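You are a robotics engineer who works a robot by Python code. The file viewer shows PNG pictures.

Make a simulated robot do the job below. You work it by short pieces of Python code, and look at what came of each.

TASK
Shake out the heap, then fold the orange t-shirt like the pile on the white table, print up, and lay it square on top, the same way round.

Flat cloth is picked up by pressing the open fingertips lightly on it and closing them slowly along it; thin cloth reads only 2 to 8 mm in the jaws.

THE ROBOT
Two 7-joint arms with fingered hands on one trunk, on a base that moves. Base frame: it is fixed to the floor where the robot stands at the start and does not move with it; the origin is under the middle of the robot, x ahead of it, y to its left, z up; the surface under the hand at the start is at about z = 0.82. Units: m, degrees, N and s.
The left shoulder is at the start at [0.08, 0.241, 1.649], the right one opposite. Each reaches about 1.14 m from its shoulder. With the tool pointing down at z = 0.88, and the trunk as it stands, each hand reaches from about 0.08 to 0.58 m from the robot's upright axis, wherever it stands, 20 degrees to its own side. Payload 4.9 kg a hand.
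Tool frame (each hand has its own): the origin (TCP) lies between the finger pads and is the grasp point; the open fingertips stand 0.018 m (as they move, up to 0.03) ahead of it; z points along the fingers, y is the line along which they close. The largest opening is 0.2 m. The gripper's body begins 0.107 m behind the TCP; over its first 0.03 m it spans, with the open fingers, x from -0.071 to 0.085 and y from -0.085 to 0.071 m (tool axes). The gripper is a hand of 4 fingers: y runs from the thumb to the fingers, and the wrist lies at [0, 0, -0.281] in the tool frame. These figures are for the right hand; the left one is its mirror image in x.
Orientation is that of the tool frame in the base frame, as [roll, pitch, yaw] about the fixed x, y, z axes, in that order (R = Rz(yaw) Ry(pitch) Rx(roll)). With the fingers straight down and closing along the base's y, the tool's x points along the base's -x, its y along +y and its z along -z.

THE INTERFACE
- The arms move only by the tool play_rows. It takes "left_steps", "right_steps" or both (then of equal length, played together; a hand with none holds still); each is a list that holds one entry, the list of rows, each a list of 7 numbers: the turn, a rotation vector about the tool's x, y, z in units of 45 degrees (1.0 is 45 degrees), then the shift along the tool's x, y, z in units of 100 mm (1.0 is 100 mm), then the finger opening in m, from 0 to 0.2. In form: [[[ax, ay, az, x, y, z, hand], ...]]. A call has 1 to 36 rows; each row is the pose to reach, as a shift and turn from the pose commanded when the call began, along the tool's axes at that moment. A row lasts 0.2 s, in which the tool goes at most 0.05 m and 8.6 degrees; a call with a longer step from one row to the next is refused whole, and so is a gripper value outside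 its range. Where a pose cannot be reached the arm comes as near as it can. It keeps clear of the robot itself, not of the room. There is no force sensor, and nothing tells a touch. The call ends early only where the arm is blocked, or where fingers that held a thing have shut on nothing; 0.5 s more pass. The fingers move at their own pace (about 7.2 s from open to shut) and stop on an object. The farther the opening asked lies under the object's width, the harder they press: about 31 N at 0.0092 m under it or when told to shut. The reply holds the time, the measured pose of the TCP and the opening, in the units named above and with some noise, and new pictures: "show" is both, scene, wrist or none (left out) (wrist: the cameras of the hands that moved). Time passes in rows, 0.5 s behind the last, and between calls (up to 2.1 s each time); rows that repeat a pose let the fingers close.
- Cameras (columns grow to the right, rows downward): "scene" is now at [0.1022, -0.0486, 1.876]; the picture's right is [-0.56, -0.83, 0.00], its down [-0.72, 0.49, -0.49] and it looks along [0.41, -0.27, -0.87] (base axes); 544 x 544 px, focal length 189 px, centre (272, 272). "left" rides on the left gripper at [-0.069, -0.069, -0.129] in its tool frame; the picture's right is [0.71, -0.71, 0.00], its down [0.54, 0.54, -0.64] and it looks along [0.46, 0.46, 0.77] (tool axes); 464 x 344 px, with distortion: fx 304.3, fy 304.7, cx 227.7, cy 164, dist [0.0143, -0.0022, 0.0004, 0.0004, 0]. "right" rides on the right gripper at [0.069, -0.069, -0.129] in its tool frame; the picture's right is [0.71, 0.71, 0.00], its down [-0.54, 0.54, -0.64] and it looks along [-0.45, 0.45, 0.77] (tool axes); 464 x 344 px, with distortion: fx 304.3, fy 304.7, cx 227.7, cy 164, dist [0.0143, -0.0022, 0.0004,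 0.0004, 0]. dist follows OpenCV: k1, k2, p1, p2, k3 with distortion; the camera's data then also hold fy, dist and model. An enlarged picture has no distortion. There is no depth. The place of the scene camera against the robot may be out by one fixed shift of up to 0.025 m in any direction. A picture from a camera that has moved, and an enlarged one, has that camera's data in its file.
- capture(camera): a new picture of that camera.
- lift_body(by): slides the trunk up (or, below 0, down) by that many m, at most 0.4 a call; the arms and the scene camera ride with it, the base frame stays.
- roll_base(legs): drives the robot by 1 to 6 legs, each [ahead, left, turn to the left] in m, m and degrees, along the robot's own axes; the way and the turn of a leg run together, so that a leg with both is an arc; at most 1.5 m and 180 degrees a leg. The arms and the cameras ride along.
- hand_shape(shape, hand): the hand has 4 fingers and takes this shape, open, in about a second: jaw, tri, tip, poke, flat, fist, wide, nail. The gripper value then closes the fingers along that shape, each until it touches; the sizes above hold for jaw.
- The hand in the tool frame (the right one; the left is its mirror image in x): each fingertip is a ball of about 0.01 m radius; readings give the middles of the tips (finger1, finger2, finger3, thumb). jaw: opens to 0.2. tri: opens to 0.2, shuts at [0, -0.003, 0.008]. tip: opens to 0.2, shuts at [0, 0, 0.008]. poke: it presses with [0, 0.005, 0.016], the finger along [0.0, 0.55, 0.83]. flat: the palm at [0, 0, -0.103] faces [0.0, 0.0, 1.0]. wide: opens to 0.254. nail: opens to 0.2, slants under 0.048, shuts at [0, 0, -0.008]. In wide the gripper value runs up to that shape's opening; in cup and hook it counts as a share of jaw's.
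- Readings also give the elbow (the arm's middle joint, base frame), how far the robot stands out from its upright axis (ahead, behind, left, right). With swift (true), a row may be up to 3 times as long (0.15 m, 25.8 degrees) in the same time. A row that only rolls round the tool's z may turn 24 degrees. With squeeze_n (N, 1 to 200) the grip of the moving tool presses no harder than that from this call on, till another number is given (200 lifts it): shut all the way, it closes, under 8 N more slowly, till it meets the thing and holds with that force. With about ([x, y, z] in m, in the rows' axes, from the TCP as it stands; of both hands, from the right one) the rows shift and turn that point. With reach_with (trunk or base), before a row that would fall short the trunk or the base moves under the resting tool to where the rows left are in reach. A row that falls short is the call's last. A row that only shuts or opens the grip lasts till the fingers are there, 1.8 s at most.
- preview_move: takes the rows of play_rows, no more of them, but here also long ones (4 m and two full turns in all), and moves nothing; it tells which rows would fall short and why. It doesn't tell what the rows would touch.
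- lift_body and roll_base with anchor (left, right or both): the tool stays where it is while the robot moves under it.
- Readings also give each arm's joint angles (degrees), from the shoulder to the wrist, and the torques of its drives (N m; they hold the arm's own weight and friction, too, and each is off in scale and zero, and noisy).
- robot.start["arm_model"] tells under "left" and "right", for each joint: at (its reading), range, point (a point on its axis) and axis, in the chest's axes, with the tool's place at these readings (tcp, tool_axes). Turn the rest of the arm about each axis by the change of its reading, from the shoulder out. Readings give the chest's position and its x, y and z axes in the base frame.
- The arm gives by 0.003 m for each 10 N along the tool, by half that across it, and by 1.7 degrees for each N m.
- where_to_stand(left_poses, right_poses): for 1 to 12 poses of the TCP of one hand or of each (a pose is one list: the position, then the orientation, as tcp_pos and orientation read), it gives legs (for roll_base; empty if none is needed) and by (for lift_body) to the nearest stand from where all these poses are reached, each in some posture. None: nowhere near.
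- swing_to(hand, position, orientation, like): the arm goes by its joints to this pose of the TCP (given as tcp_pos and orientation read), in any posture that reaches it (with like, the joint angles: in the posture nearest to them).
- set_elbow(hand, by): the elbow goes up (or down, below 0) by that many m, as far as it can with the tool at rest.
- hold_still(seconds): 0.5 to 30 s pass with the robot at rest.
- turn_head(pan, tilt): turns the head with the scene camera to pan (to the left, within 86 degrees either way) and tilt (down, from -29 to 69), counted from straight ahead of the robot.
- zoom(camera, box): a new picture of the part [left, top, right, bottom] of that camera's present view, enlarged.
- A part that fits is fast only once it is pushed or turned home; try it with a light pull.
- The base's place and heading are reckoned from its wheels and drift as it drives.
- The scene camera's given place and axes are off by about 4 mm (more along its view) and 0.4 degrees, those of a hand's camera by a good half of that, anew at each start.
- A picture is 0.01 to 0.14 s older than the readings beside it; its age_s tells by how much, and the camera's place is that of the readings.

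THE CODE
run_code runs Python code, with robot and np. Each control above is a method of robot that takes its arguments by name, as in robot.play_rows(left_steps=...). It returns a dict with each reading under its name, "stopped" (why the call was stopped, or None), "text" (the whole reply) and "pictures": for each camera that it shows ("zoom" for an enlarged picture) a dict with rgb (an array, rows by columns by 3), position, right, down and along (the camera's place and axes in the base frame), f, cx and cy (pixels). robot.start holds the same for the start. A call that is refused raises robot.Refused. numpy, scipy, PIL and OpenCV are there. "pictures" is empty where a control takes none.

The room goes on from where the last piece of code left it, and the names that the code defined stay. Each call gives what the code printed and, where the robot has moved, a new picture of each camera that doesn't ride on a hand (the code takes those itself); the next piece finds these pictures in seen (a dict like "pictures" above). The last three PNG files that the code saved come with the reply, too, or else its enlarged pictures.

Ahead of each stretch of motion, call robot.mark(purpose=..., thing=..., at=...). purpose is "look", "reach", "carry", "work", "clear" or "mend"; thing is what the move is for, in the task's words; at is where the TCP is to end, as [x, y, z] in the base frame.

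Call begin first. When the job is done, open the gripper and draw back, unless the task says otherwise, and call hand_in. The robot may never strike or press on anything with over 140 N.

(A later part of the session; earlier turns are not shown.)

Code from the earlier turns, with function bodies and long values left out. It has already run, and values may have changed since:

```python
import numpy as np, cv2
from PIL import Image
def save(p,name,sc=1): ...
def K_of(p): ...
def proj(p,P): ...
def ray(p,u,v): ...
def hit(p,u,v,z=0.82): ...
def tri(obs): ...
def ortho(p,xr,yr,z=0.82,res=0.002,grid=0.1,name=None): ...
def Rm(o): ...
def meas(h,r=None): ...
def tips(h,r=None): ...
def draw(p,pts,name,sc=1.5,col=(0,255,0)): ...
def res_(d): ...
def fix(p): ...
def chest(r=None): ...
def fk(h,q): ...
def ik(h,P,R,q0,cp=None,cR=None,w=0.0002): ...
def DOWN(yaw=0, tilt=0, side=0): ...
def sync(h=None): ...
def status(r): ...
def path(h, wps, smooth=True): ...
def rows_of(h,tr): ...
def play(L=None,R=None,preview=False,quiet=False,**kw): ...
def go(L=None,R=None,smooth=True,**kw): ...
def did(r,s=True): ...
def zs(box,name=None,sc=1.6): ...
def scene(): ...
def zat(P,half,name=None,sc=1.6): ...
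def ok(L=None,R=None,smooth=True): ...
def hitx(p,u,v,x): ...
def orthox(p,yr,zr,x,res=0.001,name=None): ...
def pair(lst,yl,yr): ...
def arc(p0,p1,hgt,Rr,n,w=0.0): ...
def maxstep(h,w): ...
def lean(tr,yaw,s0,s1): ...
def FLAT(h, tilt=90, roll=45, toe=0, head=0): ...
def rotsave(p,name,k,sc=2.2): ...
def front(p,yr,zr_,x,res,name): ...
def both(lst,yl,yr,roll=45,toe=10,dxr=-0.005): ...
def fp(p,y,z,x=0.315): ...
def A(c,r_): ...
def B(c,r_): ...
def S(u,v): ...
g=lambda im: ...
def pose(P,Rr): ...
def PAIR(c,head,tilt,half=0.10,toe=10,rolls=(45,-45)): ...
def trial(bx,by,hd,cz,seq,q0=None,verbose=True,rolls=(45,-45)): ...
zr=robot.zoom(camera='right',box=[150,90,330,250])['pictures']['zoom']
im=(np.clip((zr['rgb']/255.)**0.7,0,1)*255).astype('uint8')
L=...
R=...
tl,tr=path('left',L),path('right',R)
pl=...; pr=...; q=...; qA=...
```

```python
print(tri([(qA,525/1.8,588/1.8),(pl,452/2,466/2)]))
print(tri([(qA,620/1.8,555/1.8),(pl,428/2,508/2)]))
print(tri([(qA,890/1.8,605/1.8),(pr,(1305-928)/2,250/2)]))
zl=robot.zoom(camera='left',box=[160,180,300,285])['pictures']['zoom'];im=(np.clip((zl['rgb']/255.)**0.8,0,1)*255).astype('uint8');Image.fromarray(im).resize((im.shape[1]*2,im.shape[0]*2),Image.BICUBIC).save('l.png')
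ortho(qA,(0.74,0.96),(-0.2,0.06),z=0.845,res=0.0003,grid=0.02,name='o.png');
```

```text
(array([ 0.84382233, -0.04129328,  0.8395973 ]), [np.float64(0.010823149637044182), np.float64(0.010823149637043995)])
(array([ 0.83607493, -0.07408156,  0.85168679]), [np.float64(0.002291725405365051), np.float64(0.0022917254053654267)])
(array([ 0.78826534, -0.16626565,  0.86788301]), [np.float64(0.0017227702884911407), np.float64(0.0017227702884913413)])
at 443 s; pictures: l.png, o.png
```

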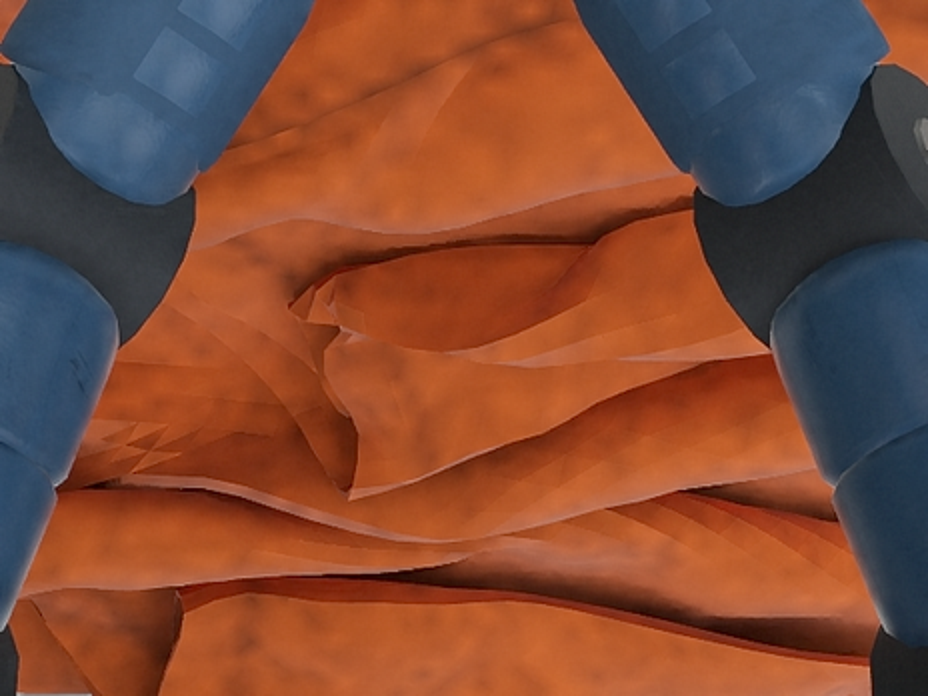

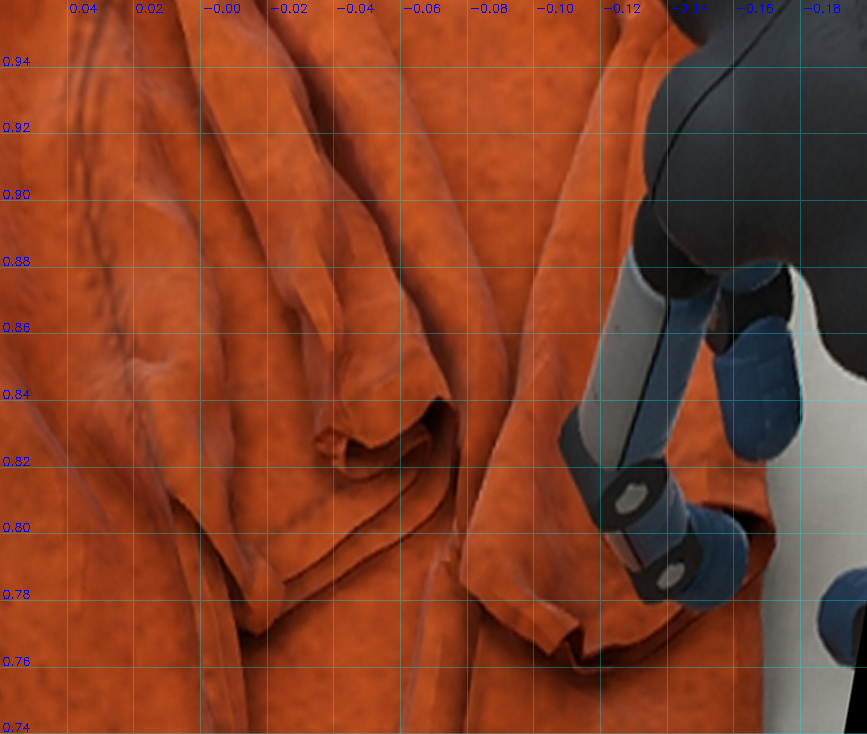

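```python
R=[((0.812,-0.147,0.89),DOWN(0,0),0.04,4),((0.816,-0.146,0.860),None,0.04,2),(None,None,0.0,3),((0.835,-0.16,0.93),None,0.0,4),((0.855,-0.24,0.965),None,0.0,4),((0.86,-0.325,0.915),None,0.0,4)]
L=[((0.85,0.125,0.925),None,0.036,11),((0.825,-0.02,0.915),DOWN(180,0),0.036,10)]
tl,tr=path('left',L),path('right',R);print(maxstep('left',L),maxstep('right',R),np.round([np.linalg.norm(a[0][:2]-b[0][:2]) for a,b in zip(tl,tr)],2))
if ok(L,R):
    robot.mark(purpose='mend',thing='orange t-shirt',at=[0.86,-0.325,0.915])
    go(L,R)
    q=zat((0.72,-0.08,0.83),0.40,'z.png',1.8)
    pl=robot.capture(camera='left')['pictures']['left'];pr=robot.capture(camera='right')['pictures']['right']
    Image.fromarray((np.clip((np.hstack([pl['rgb'],pr['rgb']])/255.)**0.75,0,1)*255).astype('uint8')).resize((1856,688),Image.BICUBIC).save('l.png')
```

```text
0.02151215355152378 0.03009167357125587 [0.3  0.29 0.28 0.28 0.28 0.28 0.28 0.28 0.27 0.27 0.28 0.28 0.28 0.28
 0.29 0.3  0.3  0.3  0.3  0.31 0.31]
every row is in reach
left fingertips at the last pose, as now bent (base frame): [[0.798, -0.02, 0.906], [0.828, -0.05, 0.906], [0.858, -0.02, 0.906], [0.828, 0.009, 0.906]]
right fingertips at the last pose, as now bent (base frame): [[0.83, -0.325, 0.907], [0.86, -0.296, 0.907], [0.889, -0.325, 0.907], [0.86, -0.355, 0.907]]
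t 450.1 stopped None
left [ 0.8278 -0.0198  0.9139] [-179.9   -0.2    0.2] w 0.0356 q [17.5, 87.7, -110.9, 79.2, 91.2, -68.8, -26.3] elb [0.61, 0.307, 1.346]
right [ 0.8597 -0.3254  0.9154] [ 179.9    0.  -179.9] w 0.0 q [40.6, 84.4, -106.2, 77.9, 87.6, -72.8, -53.1] elb [0.513, -0.529, 1.323]
base [0.0888, -0.0165, -1.8] chest [0.0914, -0.0189, 1.3778]
at 450 s; pictures: scene, z.png, l.png
```

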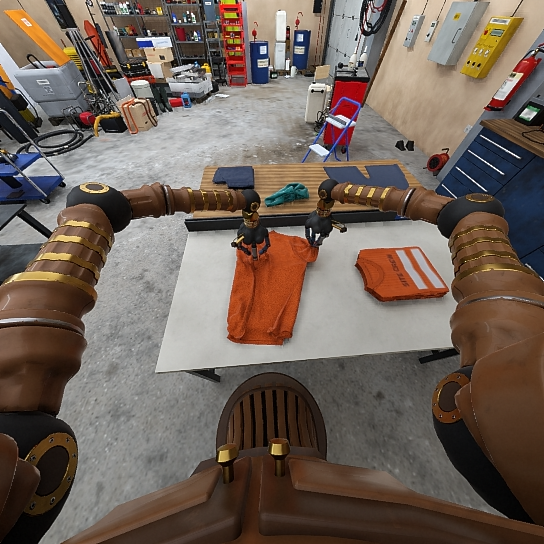

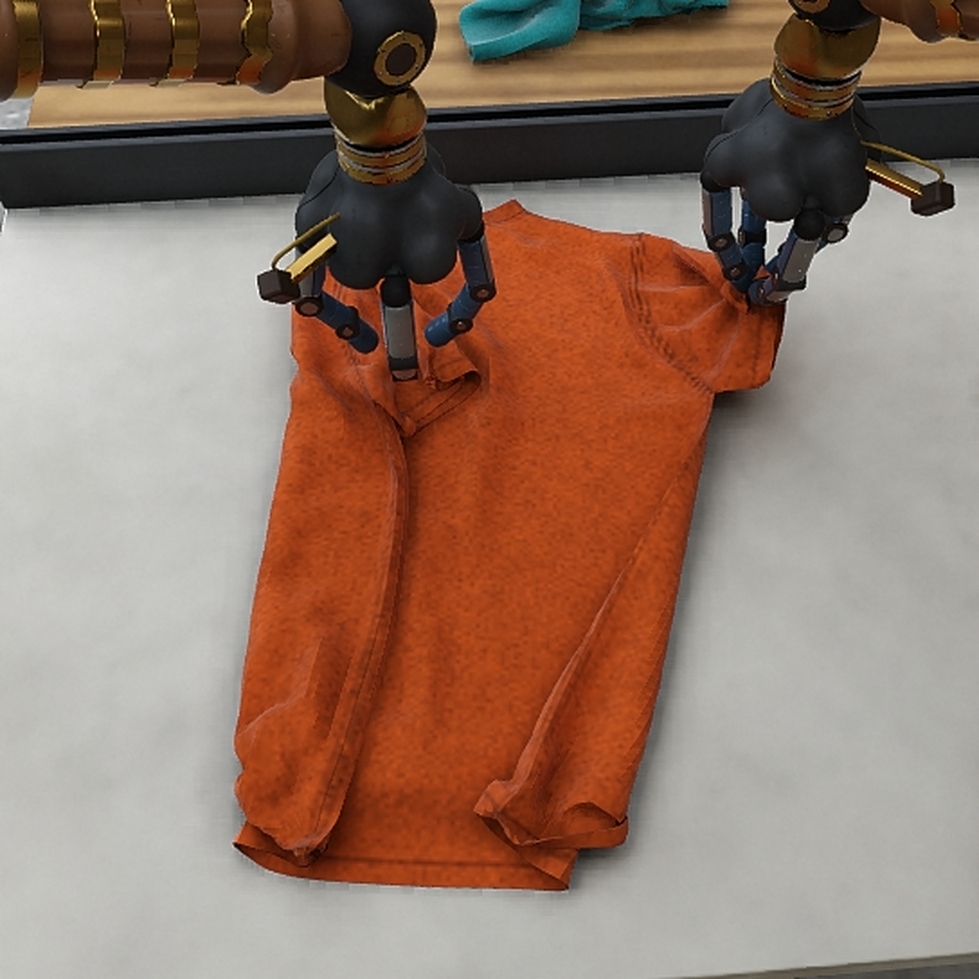

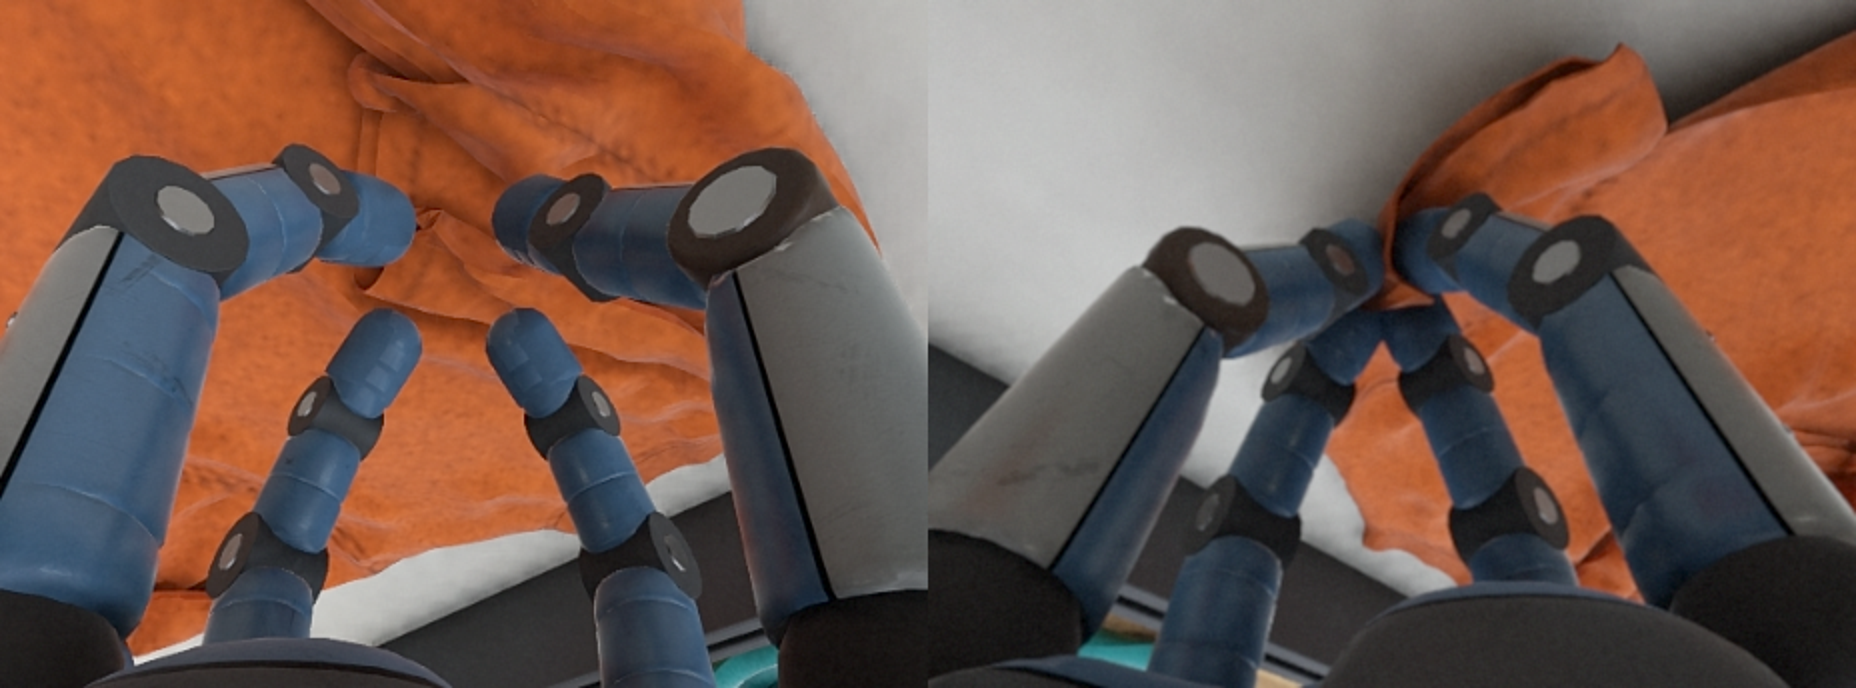

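```python
qA=zat((0.83,-0.04,0.84),0.09,'z.png',1.7)
print(tri([(q,432/1.8,381/1.8),(pl,425/2,215/2)]),tri([(q,479/1.8,375/1.8),(pl,362/2,285/2)]))
ortho(pl,(0.74,0.96),(-0.14,0.08),z=0.84,res=0.0003,grid=0.02,name='o.png');
```

```text
(array([ 0.83372057, -0.04179892,  0.83731822]), [np.float64(9.228288636788436e-05), np.float64(9.228288636789683e-05)]) (array([ 0.83687126, -0.08345512,  0.83736658]), [np.float64(0.001149415669258142), np.float64(0.0011494156692580693)])
at 450 s; pictures: z.png, o.png
```

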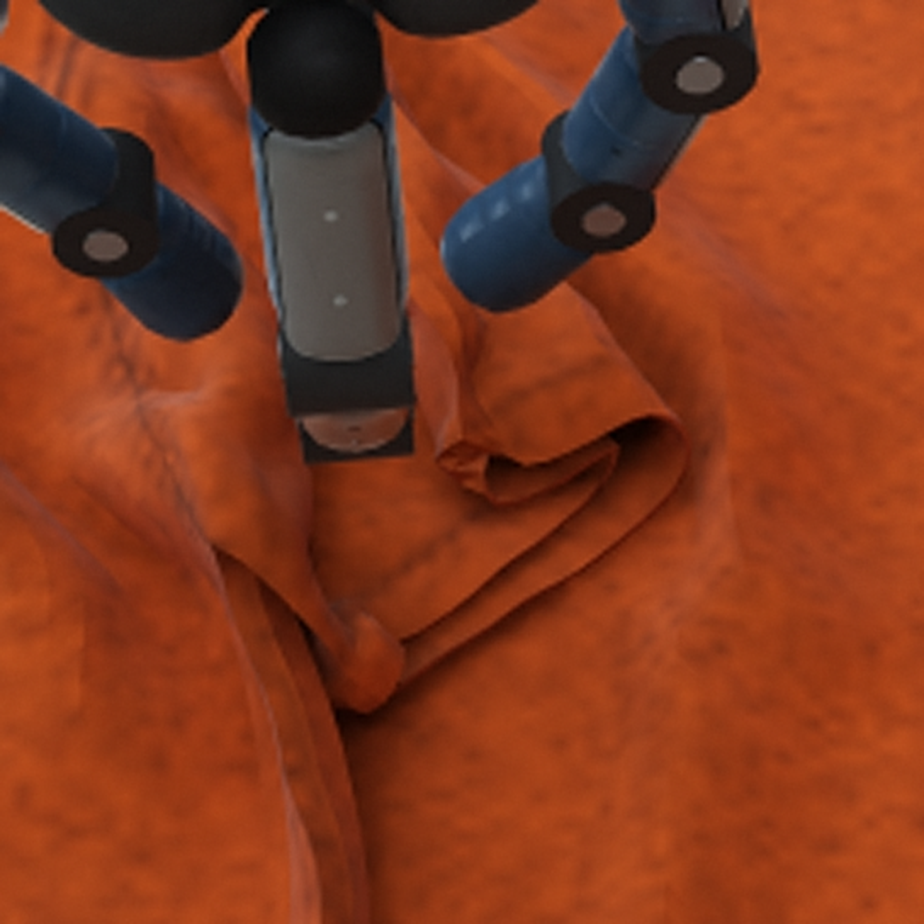

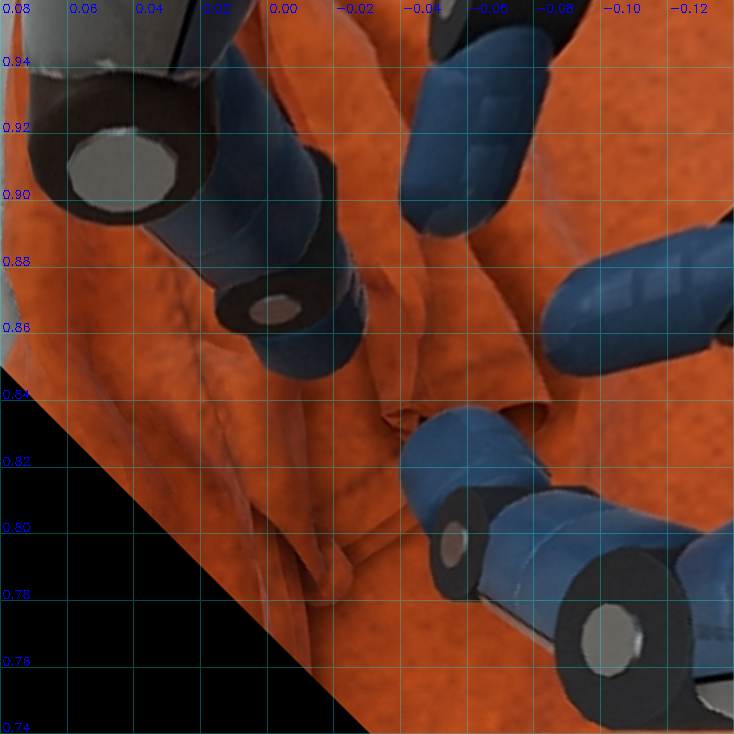

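```python
L=[((0.843,-0.048,0.875),DOWN(180,0),0.04,3),((0.845,-0.05,0.850),None,0.04,2),(None,None,0.0,3),((0.865,-0.025,0.915),None,0.0,4)]
if ok(L):
    robot.mark(purpose='mend',thing='orange t-shirt',at=[0.92,0.22,0.95])
    go(L)
    qA=zat((0.85,-0.03,0.85),0.2,'z.png',1.8)
    pl=robot.capture(camera='left')['pictures']['left'];save(pl,'l.png',1.8)
```

```text
every row is in reach
left fingertips at the last pose, as now bent (base frame): [[0.841, -0.025, 0.906], [0.868, -0.053, 0.906], [0.895, -0.025, 0.906], [0.868, 0.003, 0.906]]
t 456.0 stopped None
left [ 0.8683 -0.0247  0.9136] [-1.799e+02 -2.000e-01  1.000e-01] w 0.0 q [14.2, 86.2, -109.6, 69.4, 92.9, -70.0, -32.8] elb [0.613, 0.28, 1.336]
right [ 0.86   -0.3262  0.915 ] [ 1.799e+02 -1.000e-01 -1.799e+02] w 0.0 q [40.5, 84.3, -106.3, 77.8, 87.5, -72.7, -53.1] elb [0.513, -0.529, 1.324]
base [0.0888, -0.0165, -1.8] chest [0.0918, -0.0195, 1.3796]
at 456 s; pictures: scene, z.png, l.png
```

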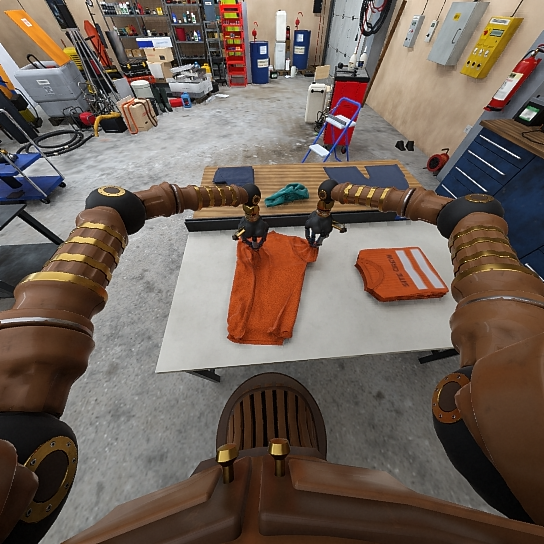

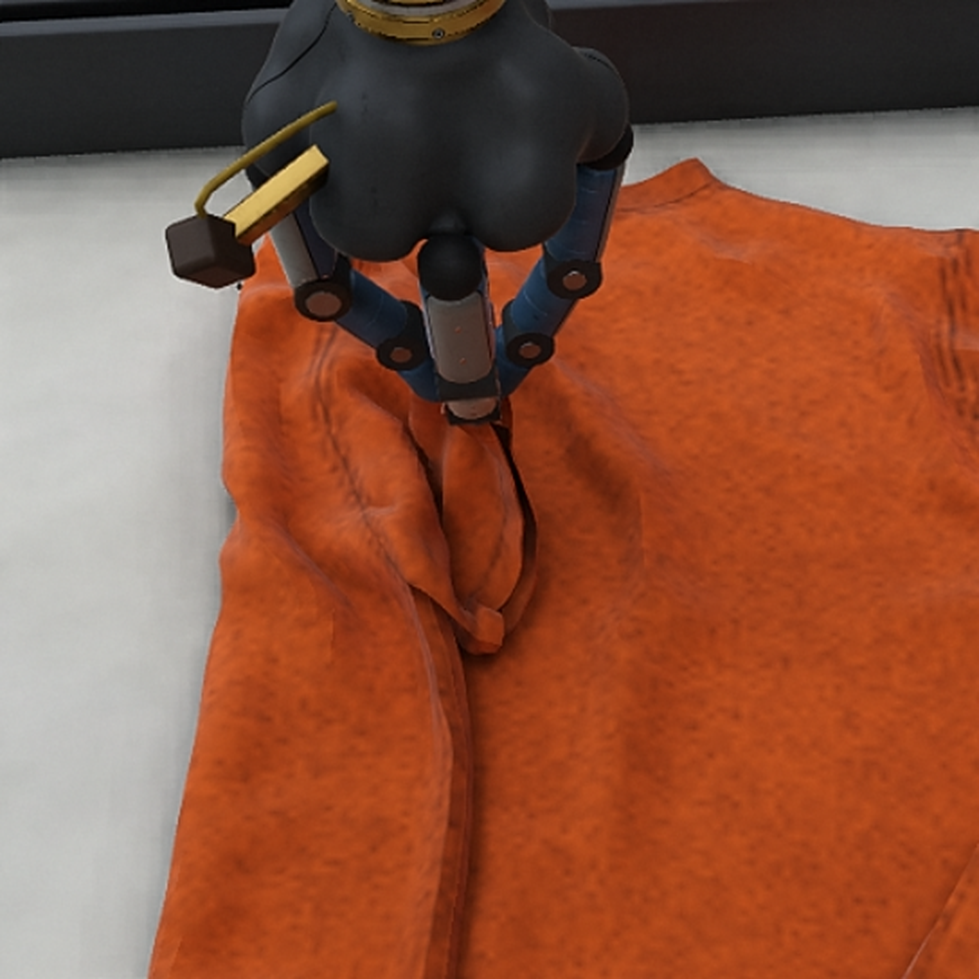

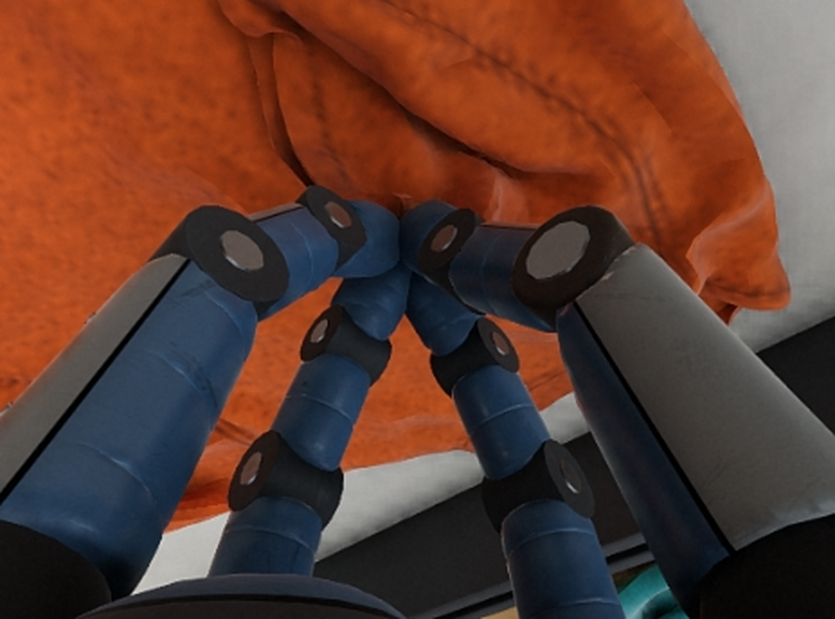

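```python
L=[((0.895,0.04,0.975),None,0.0,3),((0.915,0.15,0.985),None,0.0,3),((0.925,0.255,0.925),None,0.0,4)]
if ok(L):
    go(L)
    q=zat((0.72,-0.03,0.83),0.42,'z.png',1.8)
    ortho(q,(0.3,1.1),(-0.4,0.35),z=0.826,res=0.0008,grid=0.05,name='o.png')
```

```text
every row is in reach
left fingertips at the last pose, as now bent (base frame): [[0.916, 0.251, 0.915], [0.929, 0.244, 0.913], [0.941, 0.251, 0.915], [0.928, 0.264, 0.915]]
t 459.2 stopped None
left [0.928  0.2546 0.924 ] [ 1.8e+02 -2.0e-01  1.0e-01] w 0.0 q [34.2, 86.6, -109.1, 65.1, 94.7, -70.8, -57.6] elb [0.566, 0.429, 1.339]
right [ 0.86   -0.3253  0.9152] [ 1.799e+02 -1.000e-01 -1.799e+02] w 0.0 q [40.6, 84.3, -106.2, 77.8, 87.6, -72.7, -53.2] elb [0.513, -0.529, 1.323]
base [0.0888, -0.0164, -1.8] chest [0.0918, -0.0181, 1.3789]
at 459 s; pictures: scene, z.png, o.png
```

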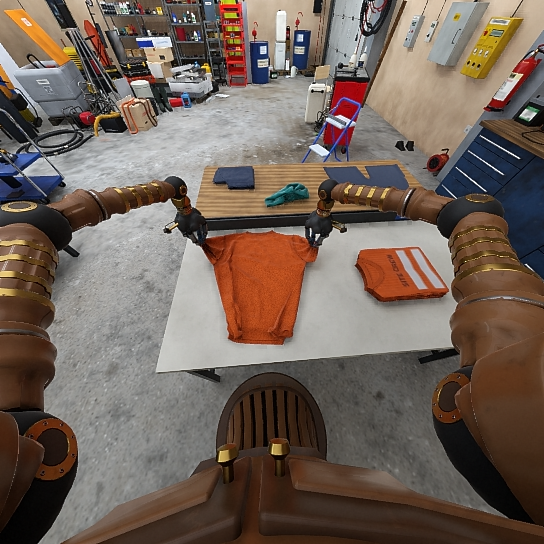

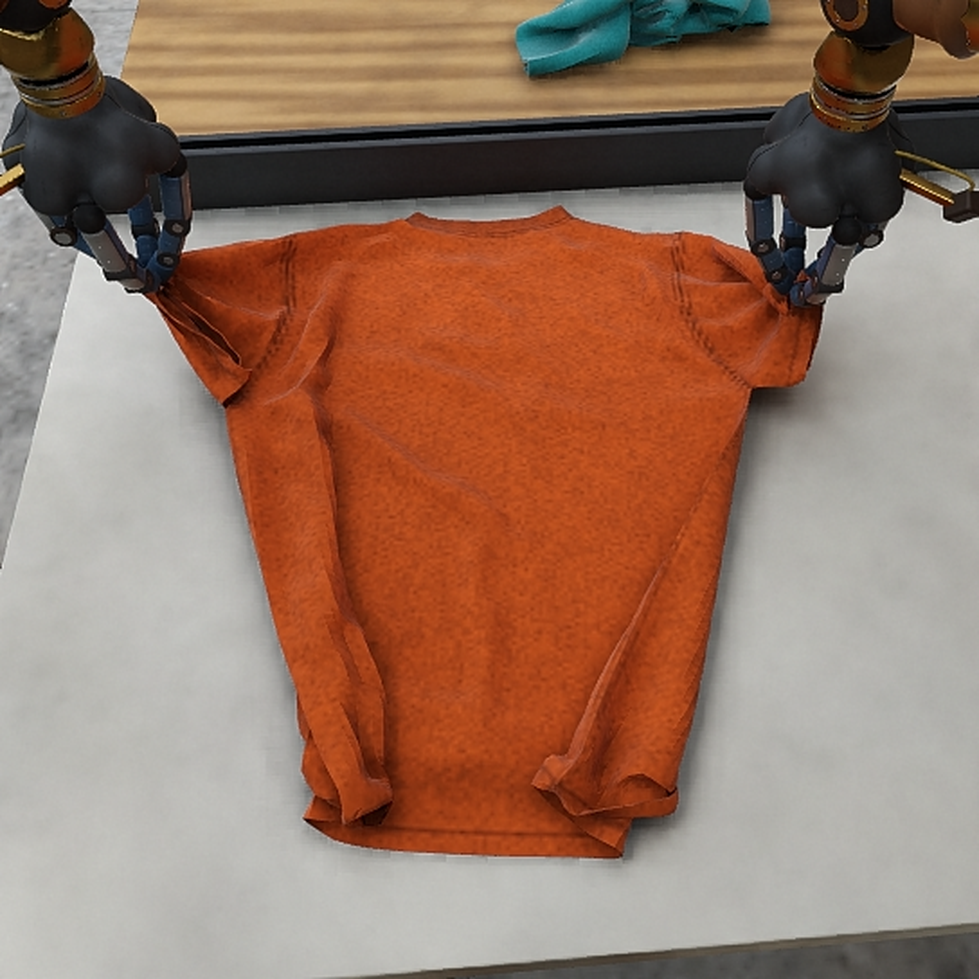

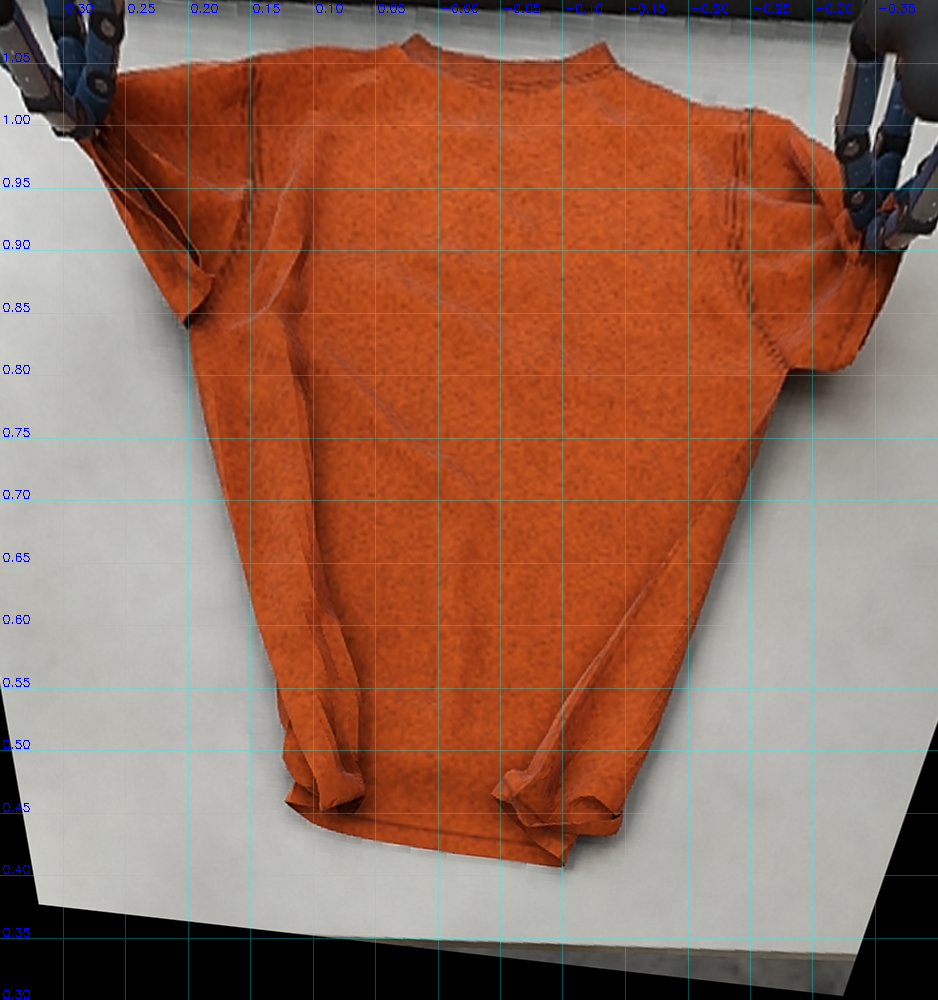

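```python
qL_=zat((0.49,0.08,0.83),0.085,'zl.png',1.7);qR_=zat((0.46,-0.09,0.83),0.085,'zr.png',1.7)
```

```text
at 460 s; pictures: zl.png, zr.png
```

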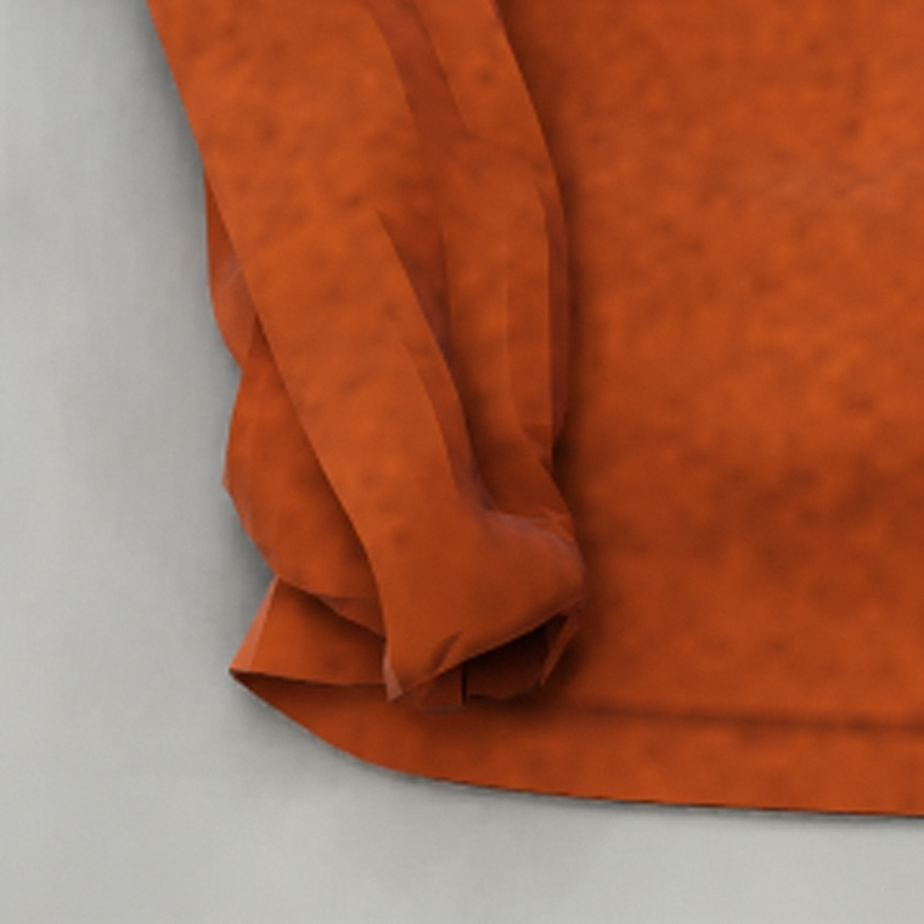

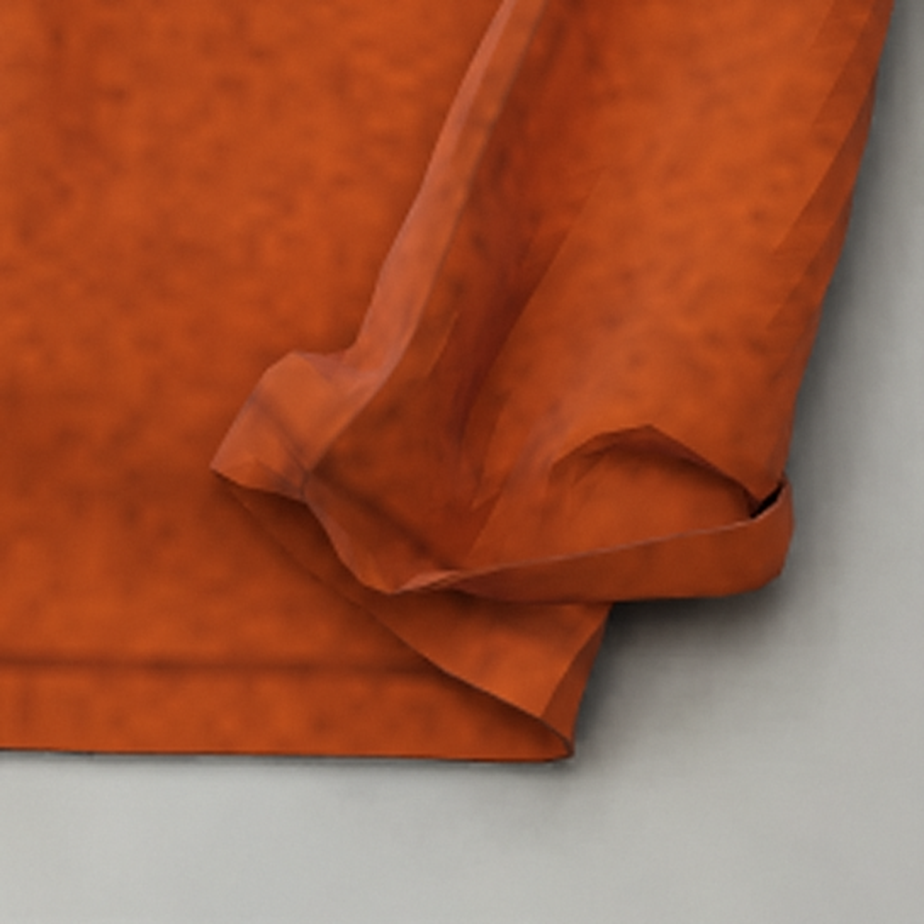

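```python
print(hit(qL_,392/1.7,692/1.7,0.848),hit(qR_,213/1.7,467/1.7,0.845))
R=[((0.86,-0.345,0.885),DOWN(0,0,8),0.0,3),((0.858,-0.358,0.853),DOWN(0,0,18),0.0,3),(None,None,0.03,3),((0.855,-0.365,0.90),DOWN(0,0,10),0.04,3),((0.70,-0.2,0.96),DOWN(-15,0),0.04,7),((0.46,0.06,0.925),DOWN(-45,0),0.04,10)]
print(maxstep('right',R))
if ok(None,R) and maxstep('right',R)<0.0499:
    robot.mark(purpose='reach',thing='orange t-shirt',at=[0.45,0.09,0.85])
    go(None,R)
    q=zat((0.72,-0.03,0.83),0.42)
    ortho(q,(0.3,1.1),(-0.45,0.35),z=0.826,res=0.0008,grid=0.05,name='o.png')
    pr=robot.capture(camera='right')['pictures']['right']
    im=pr['rgb'].astype(float)/255;Image.fromarray((np.clip(im**0.6,0,1)*255).astype('uint8')).resize((1160,860),Image.BICUBIC).save('r.png')
    q3=zat((0.49,0.08,0.83),0.1,'z2.png',1.4)
```

```text
[0.44525221 0.08926904 0.848     ] [ 0.4587738  -0.04337865  0.845     ]
0.04320445491332953
every row is in reach
right fingertips at the last pose, as now bent (base frame): [[0.452, 0.071, 0.915], [0.469, 0.067, 0.913], [0.472, 0.054, 0.915], [0.454, 0.054, 0.915]]
t 467.0 stopped None
left [0.9281 0.2547 0.9237] [ 1.8e+02 -2.0e-01  1.0e-01] w 0.0 q [34.1, 86.5, -109.1, 64.9, 94.7, -70.9, -57.6] elb [0.567, 0.427, 1.338]
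right [0.4599 0.0598 0.9253] [-179.9    0.3  134.9] w 0.0396 q [12.9, 76.1, -106.8, 125.5, 68.6, -85.3, 69.1] elb [0.584, -0.33, 1.26]
base [0.0888, -0.0164, -1.8] chest [0.0909, -0.0166, 1.3786]
at 467 s; pictures: scene, o.png, r.png, z2.png
```

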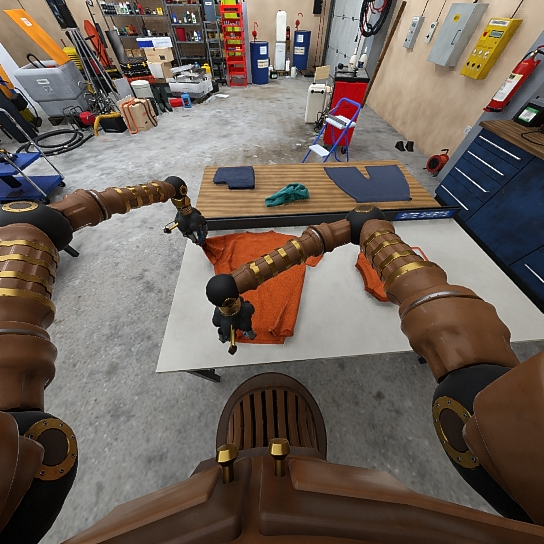

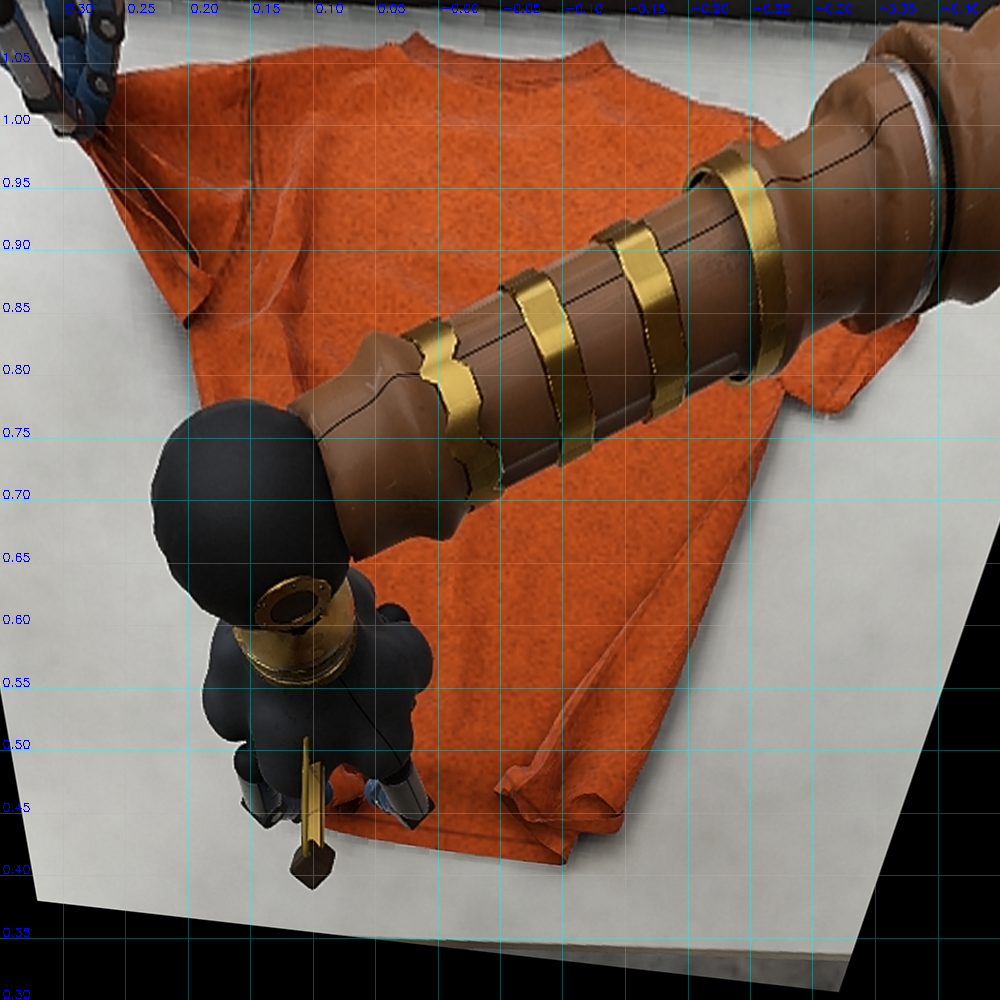

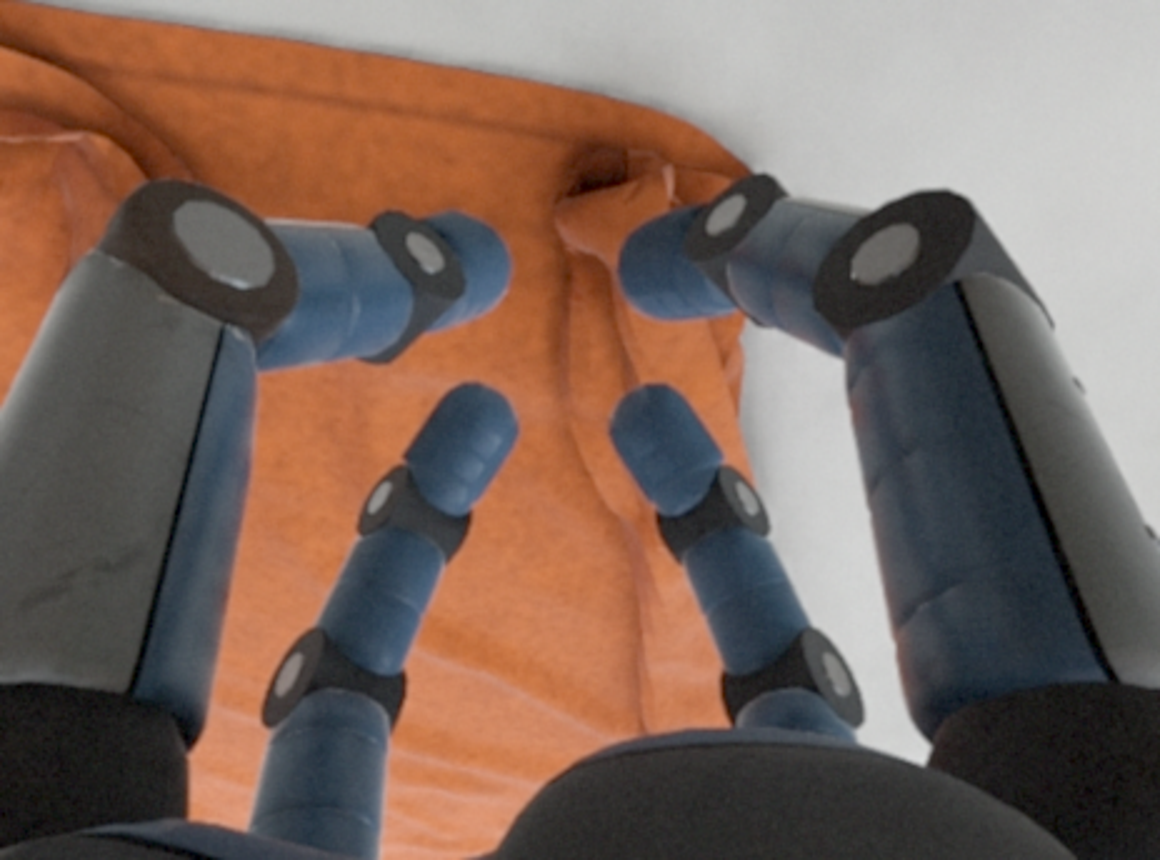

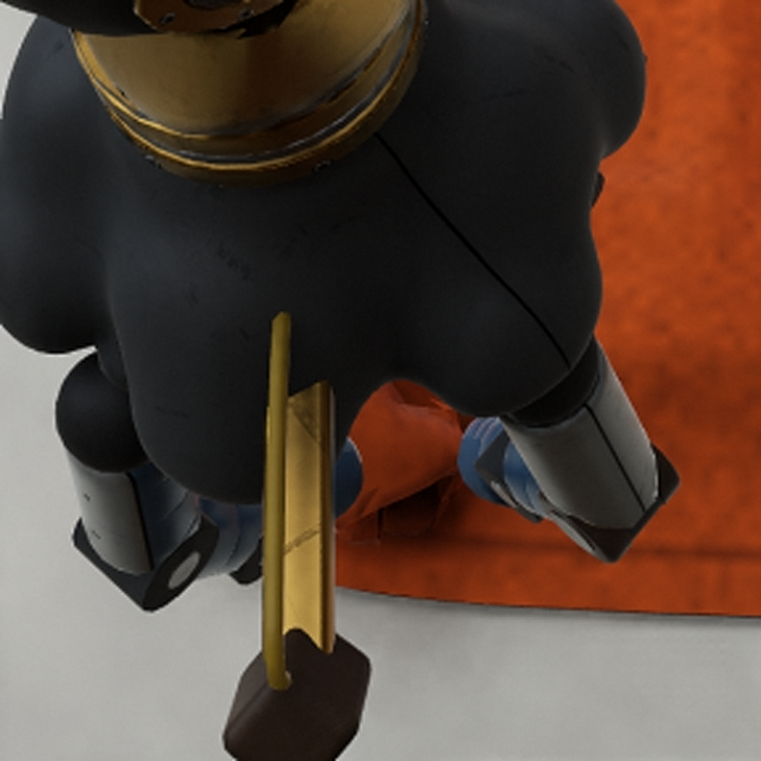

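```python
print(tri([(qL_,392/1.7,692/1.7),(pr,668/2.5,168/2.5)]),tri([(qL_,583/1.7,590/1.7),(pr,556/2.5,208/2.5)]))
print(hit(qL_,230/1.7,670/1.7,0.83),hit(qL_,224/1.7,480/1.7,0.83),hit(qL_,206/1.7,200/1.7,0.83))
```

```text
(array([0.44028173, 0.08619619, 0.86441439]), [np.float64(0.0004269189651455777), np.float64(0.00042691896514562887)]) (array([0.46076554, 0.05624013, 0.84367076]), [np.float64(0.00023951831500194947), np.float64(0.0002395183150020027)])
[0.4577463  0.12113405 0.83      ] [0.49255117 0.12295099 0.83      ] [0.5474091  0.12754865 0.83      ]
at 467 s; pictures: none, as the robot has not moved
```

```python
R=[((0.449,0.081,0.89),DOWN(-45,0),0.04,3),((0.449,0.081,0.863),None,0.04,2),(None,None,0.0,3)]
L=[(None,None,0.0,8)]
R+=[((0.447,0.12,0.895),DOWN(-45,0,0),0.0,3),((0.445,0.135,0.912),DOWN(-45,0,8),0.0,3)]
L+=[((0.925,0.21,0.97),DOWN(180,2,3),0.0,3),((0.917,0.115,1.005),DOWN(180,4,7),0.0,3)]
R2=[((0.44,0.095,0.90),DOWN(-45,0,20),0.0,4),((0.436,0.072,0.864),DOWN(-45,0,30),0.0,4)]
L2=[((0.908,0.0,0.96),DOWN(180,6,13),0.0,4),((0.903,-0.045,0.868),DOWN(180,8,19),0.0,4)]
print(maxstep('left',L+L2))
if ok(L+L2,R+R2):
    robot.mark(purpose='work',thing='orange t-shirt',at=[0.903,-0.045,0.868])
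    go(L,R)
    q=zat((0.72,0.0,0.85),0.42,'z.png',1.8)
    pl=robot.capture(camera='left')['pictures']['left'];pr=robot.capture(camera='right')['pictures']['right']
    Image.fromarray((np.clip((np.hstack([pl['rgb'],pr['rgb']])/255.)**0.75,0,1)*255).astype('uint8')).resize((1392,516),Image.BICUBIC).save('l.png')
```

```text
0.03735861405380785
every row is in reach
left fingertips at the last pose, as now bent (base frame): [[0.895, -0.045, 0.856], [0.908, -0.052, 0.853], [0.92, -0.046, 0.859], [0.907, -0.033, 0.862]]
right fingertips at the last pose, as now bent (base frame): [[0.416, 0.094, 0.866], [0.457, 0.094, 0.867], [0.457, 0.058, 0.846], [0.415, 0.058, 0.846]]
t 476.6 stopped None
left [0.9196 0.1144 1.0037] [-173.1   -3.7   -0.5] w 0.0 q [23.2, 94.6, -109.3, 72.3, 92.8, -75.7, -39.8] elb [0.6, 0.35, 1.399]
right [0.4448 0.1339 0.9109] [174.6  -5.5 135.2] w 0.0 q [8.3, 71.7, -105.1, 121.9, 63.0, -80.6, 70.4] elb [0.579, -0.294, 1.226]
base [0.0888, -0.0165, -1.9] chest [0.0908, -0.0168, 1.3765]
at 477 s; pictures: scene, z.png, l.png
```

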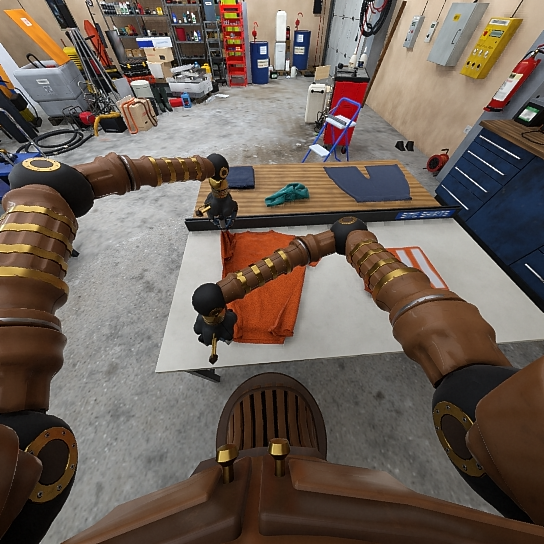

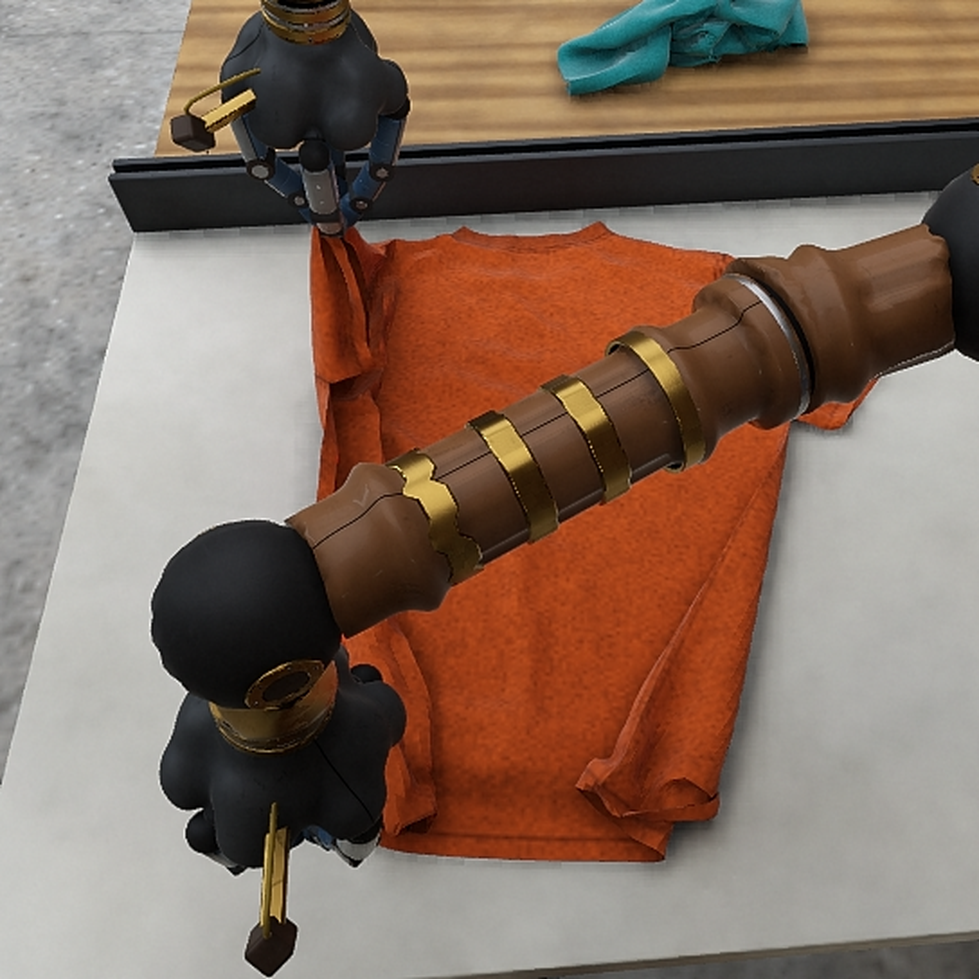

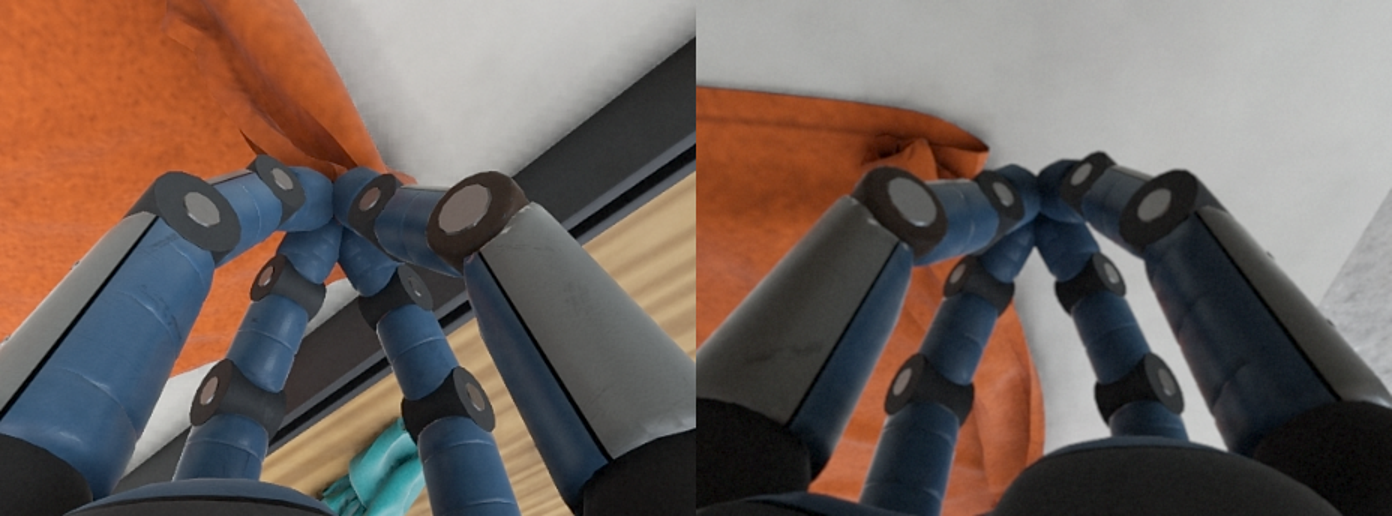

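```python
pr0=pr
R=[((0.445,0.10,0.912),DOWN(-45,0,4),0.04,3),((0.44,0.062,0.905),DOWN(-45,0,0),0.04,3)]
robot.mark(purpose='mend',thing='orange t-shirt',at=[0.45,0.08,0.85])
go(None,R)
pr=robot.capture(camera='right')['pictures']['right']
Image.fromarray((np.clip((np.hstack([pr0['rgb'],pr['rgb']])/255.)**0.6,0,1)*255).astype('uint8')).resize((1856,688),Image.BICUBIC).save('l.png')
q3=zat((0.49,0.08,0.83),0.1,'z2.png',1.4)
```

```text
t 479.4 stopped None
left [0.9198 0.1143 1.004 ] [-173.1   -3.7   -0.4] w 0.0 q [23.2, 94.4, -109.4, 72.2, 92.7, -75.6, -39.8] elb [0.6, 0.349, 1.4]
right [0.4406 0.0617 0.9045] [-179.8    0.2  135. ] w 0.0413 q [11.9, 74.2, -109.1, 125.8, 65.8, -84.8, 71.2] elb [0.581, -0.322, 1.2441]
base [0.0888, -0.0165, -1.8] chest [0.0908, -0.017, 1.3786]
at 480 s; pictures: scene, l.png, z2.png
```

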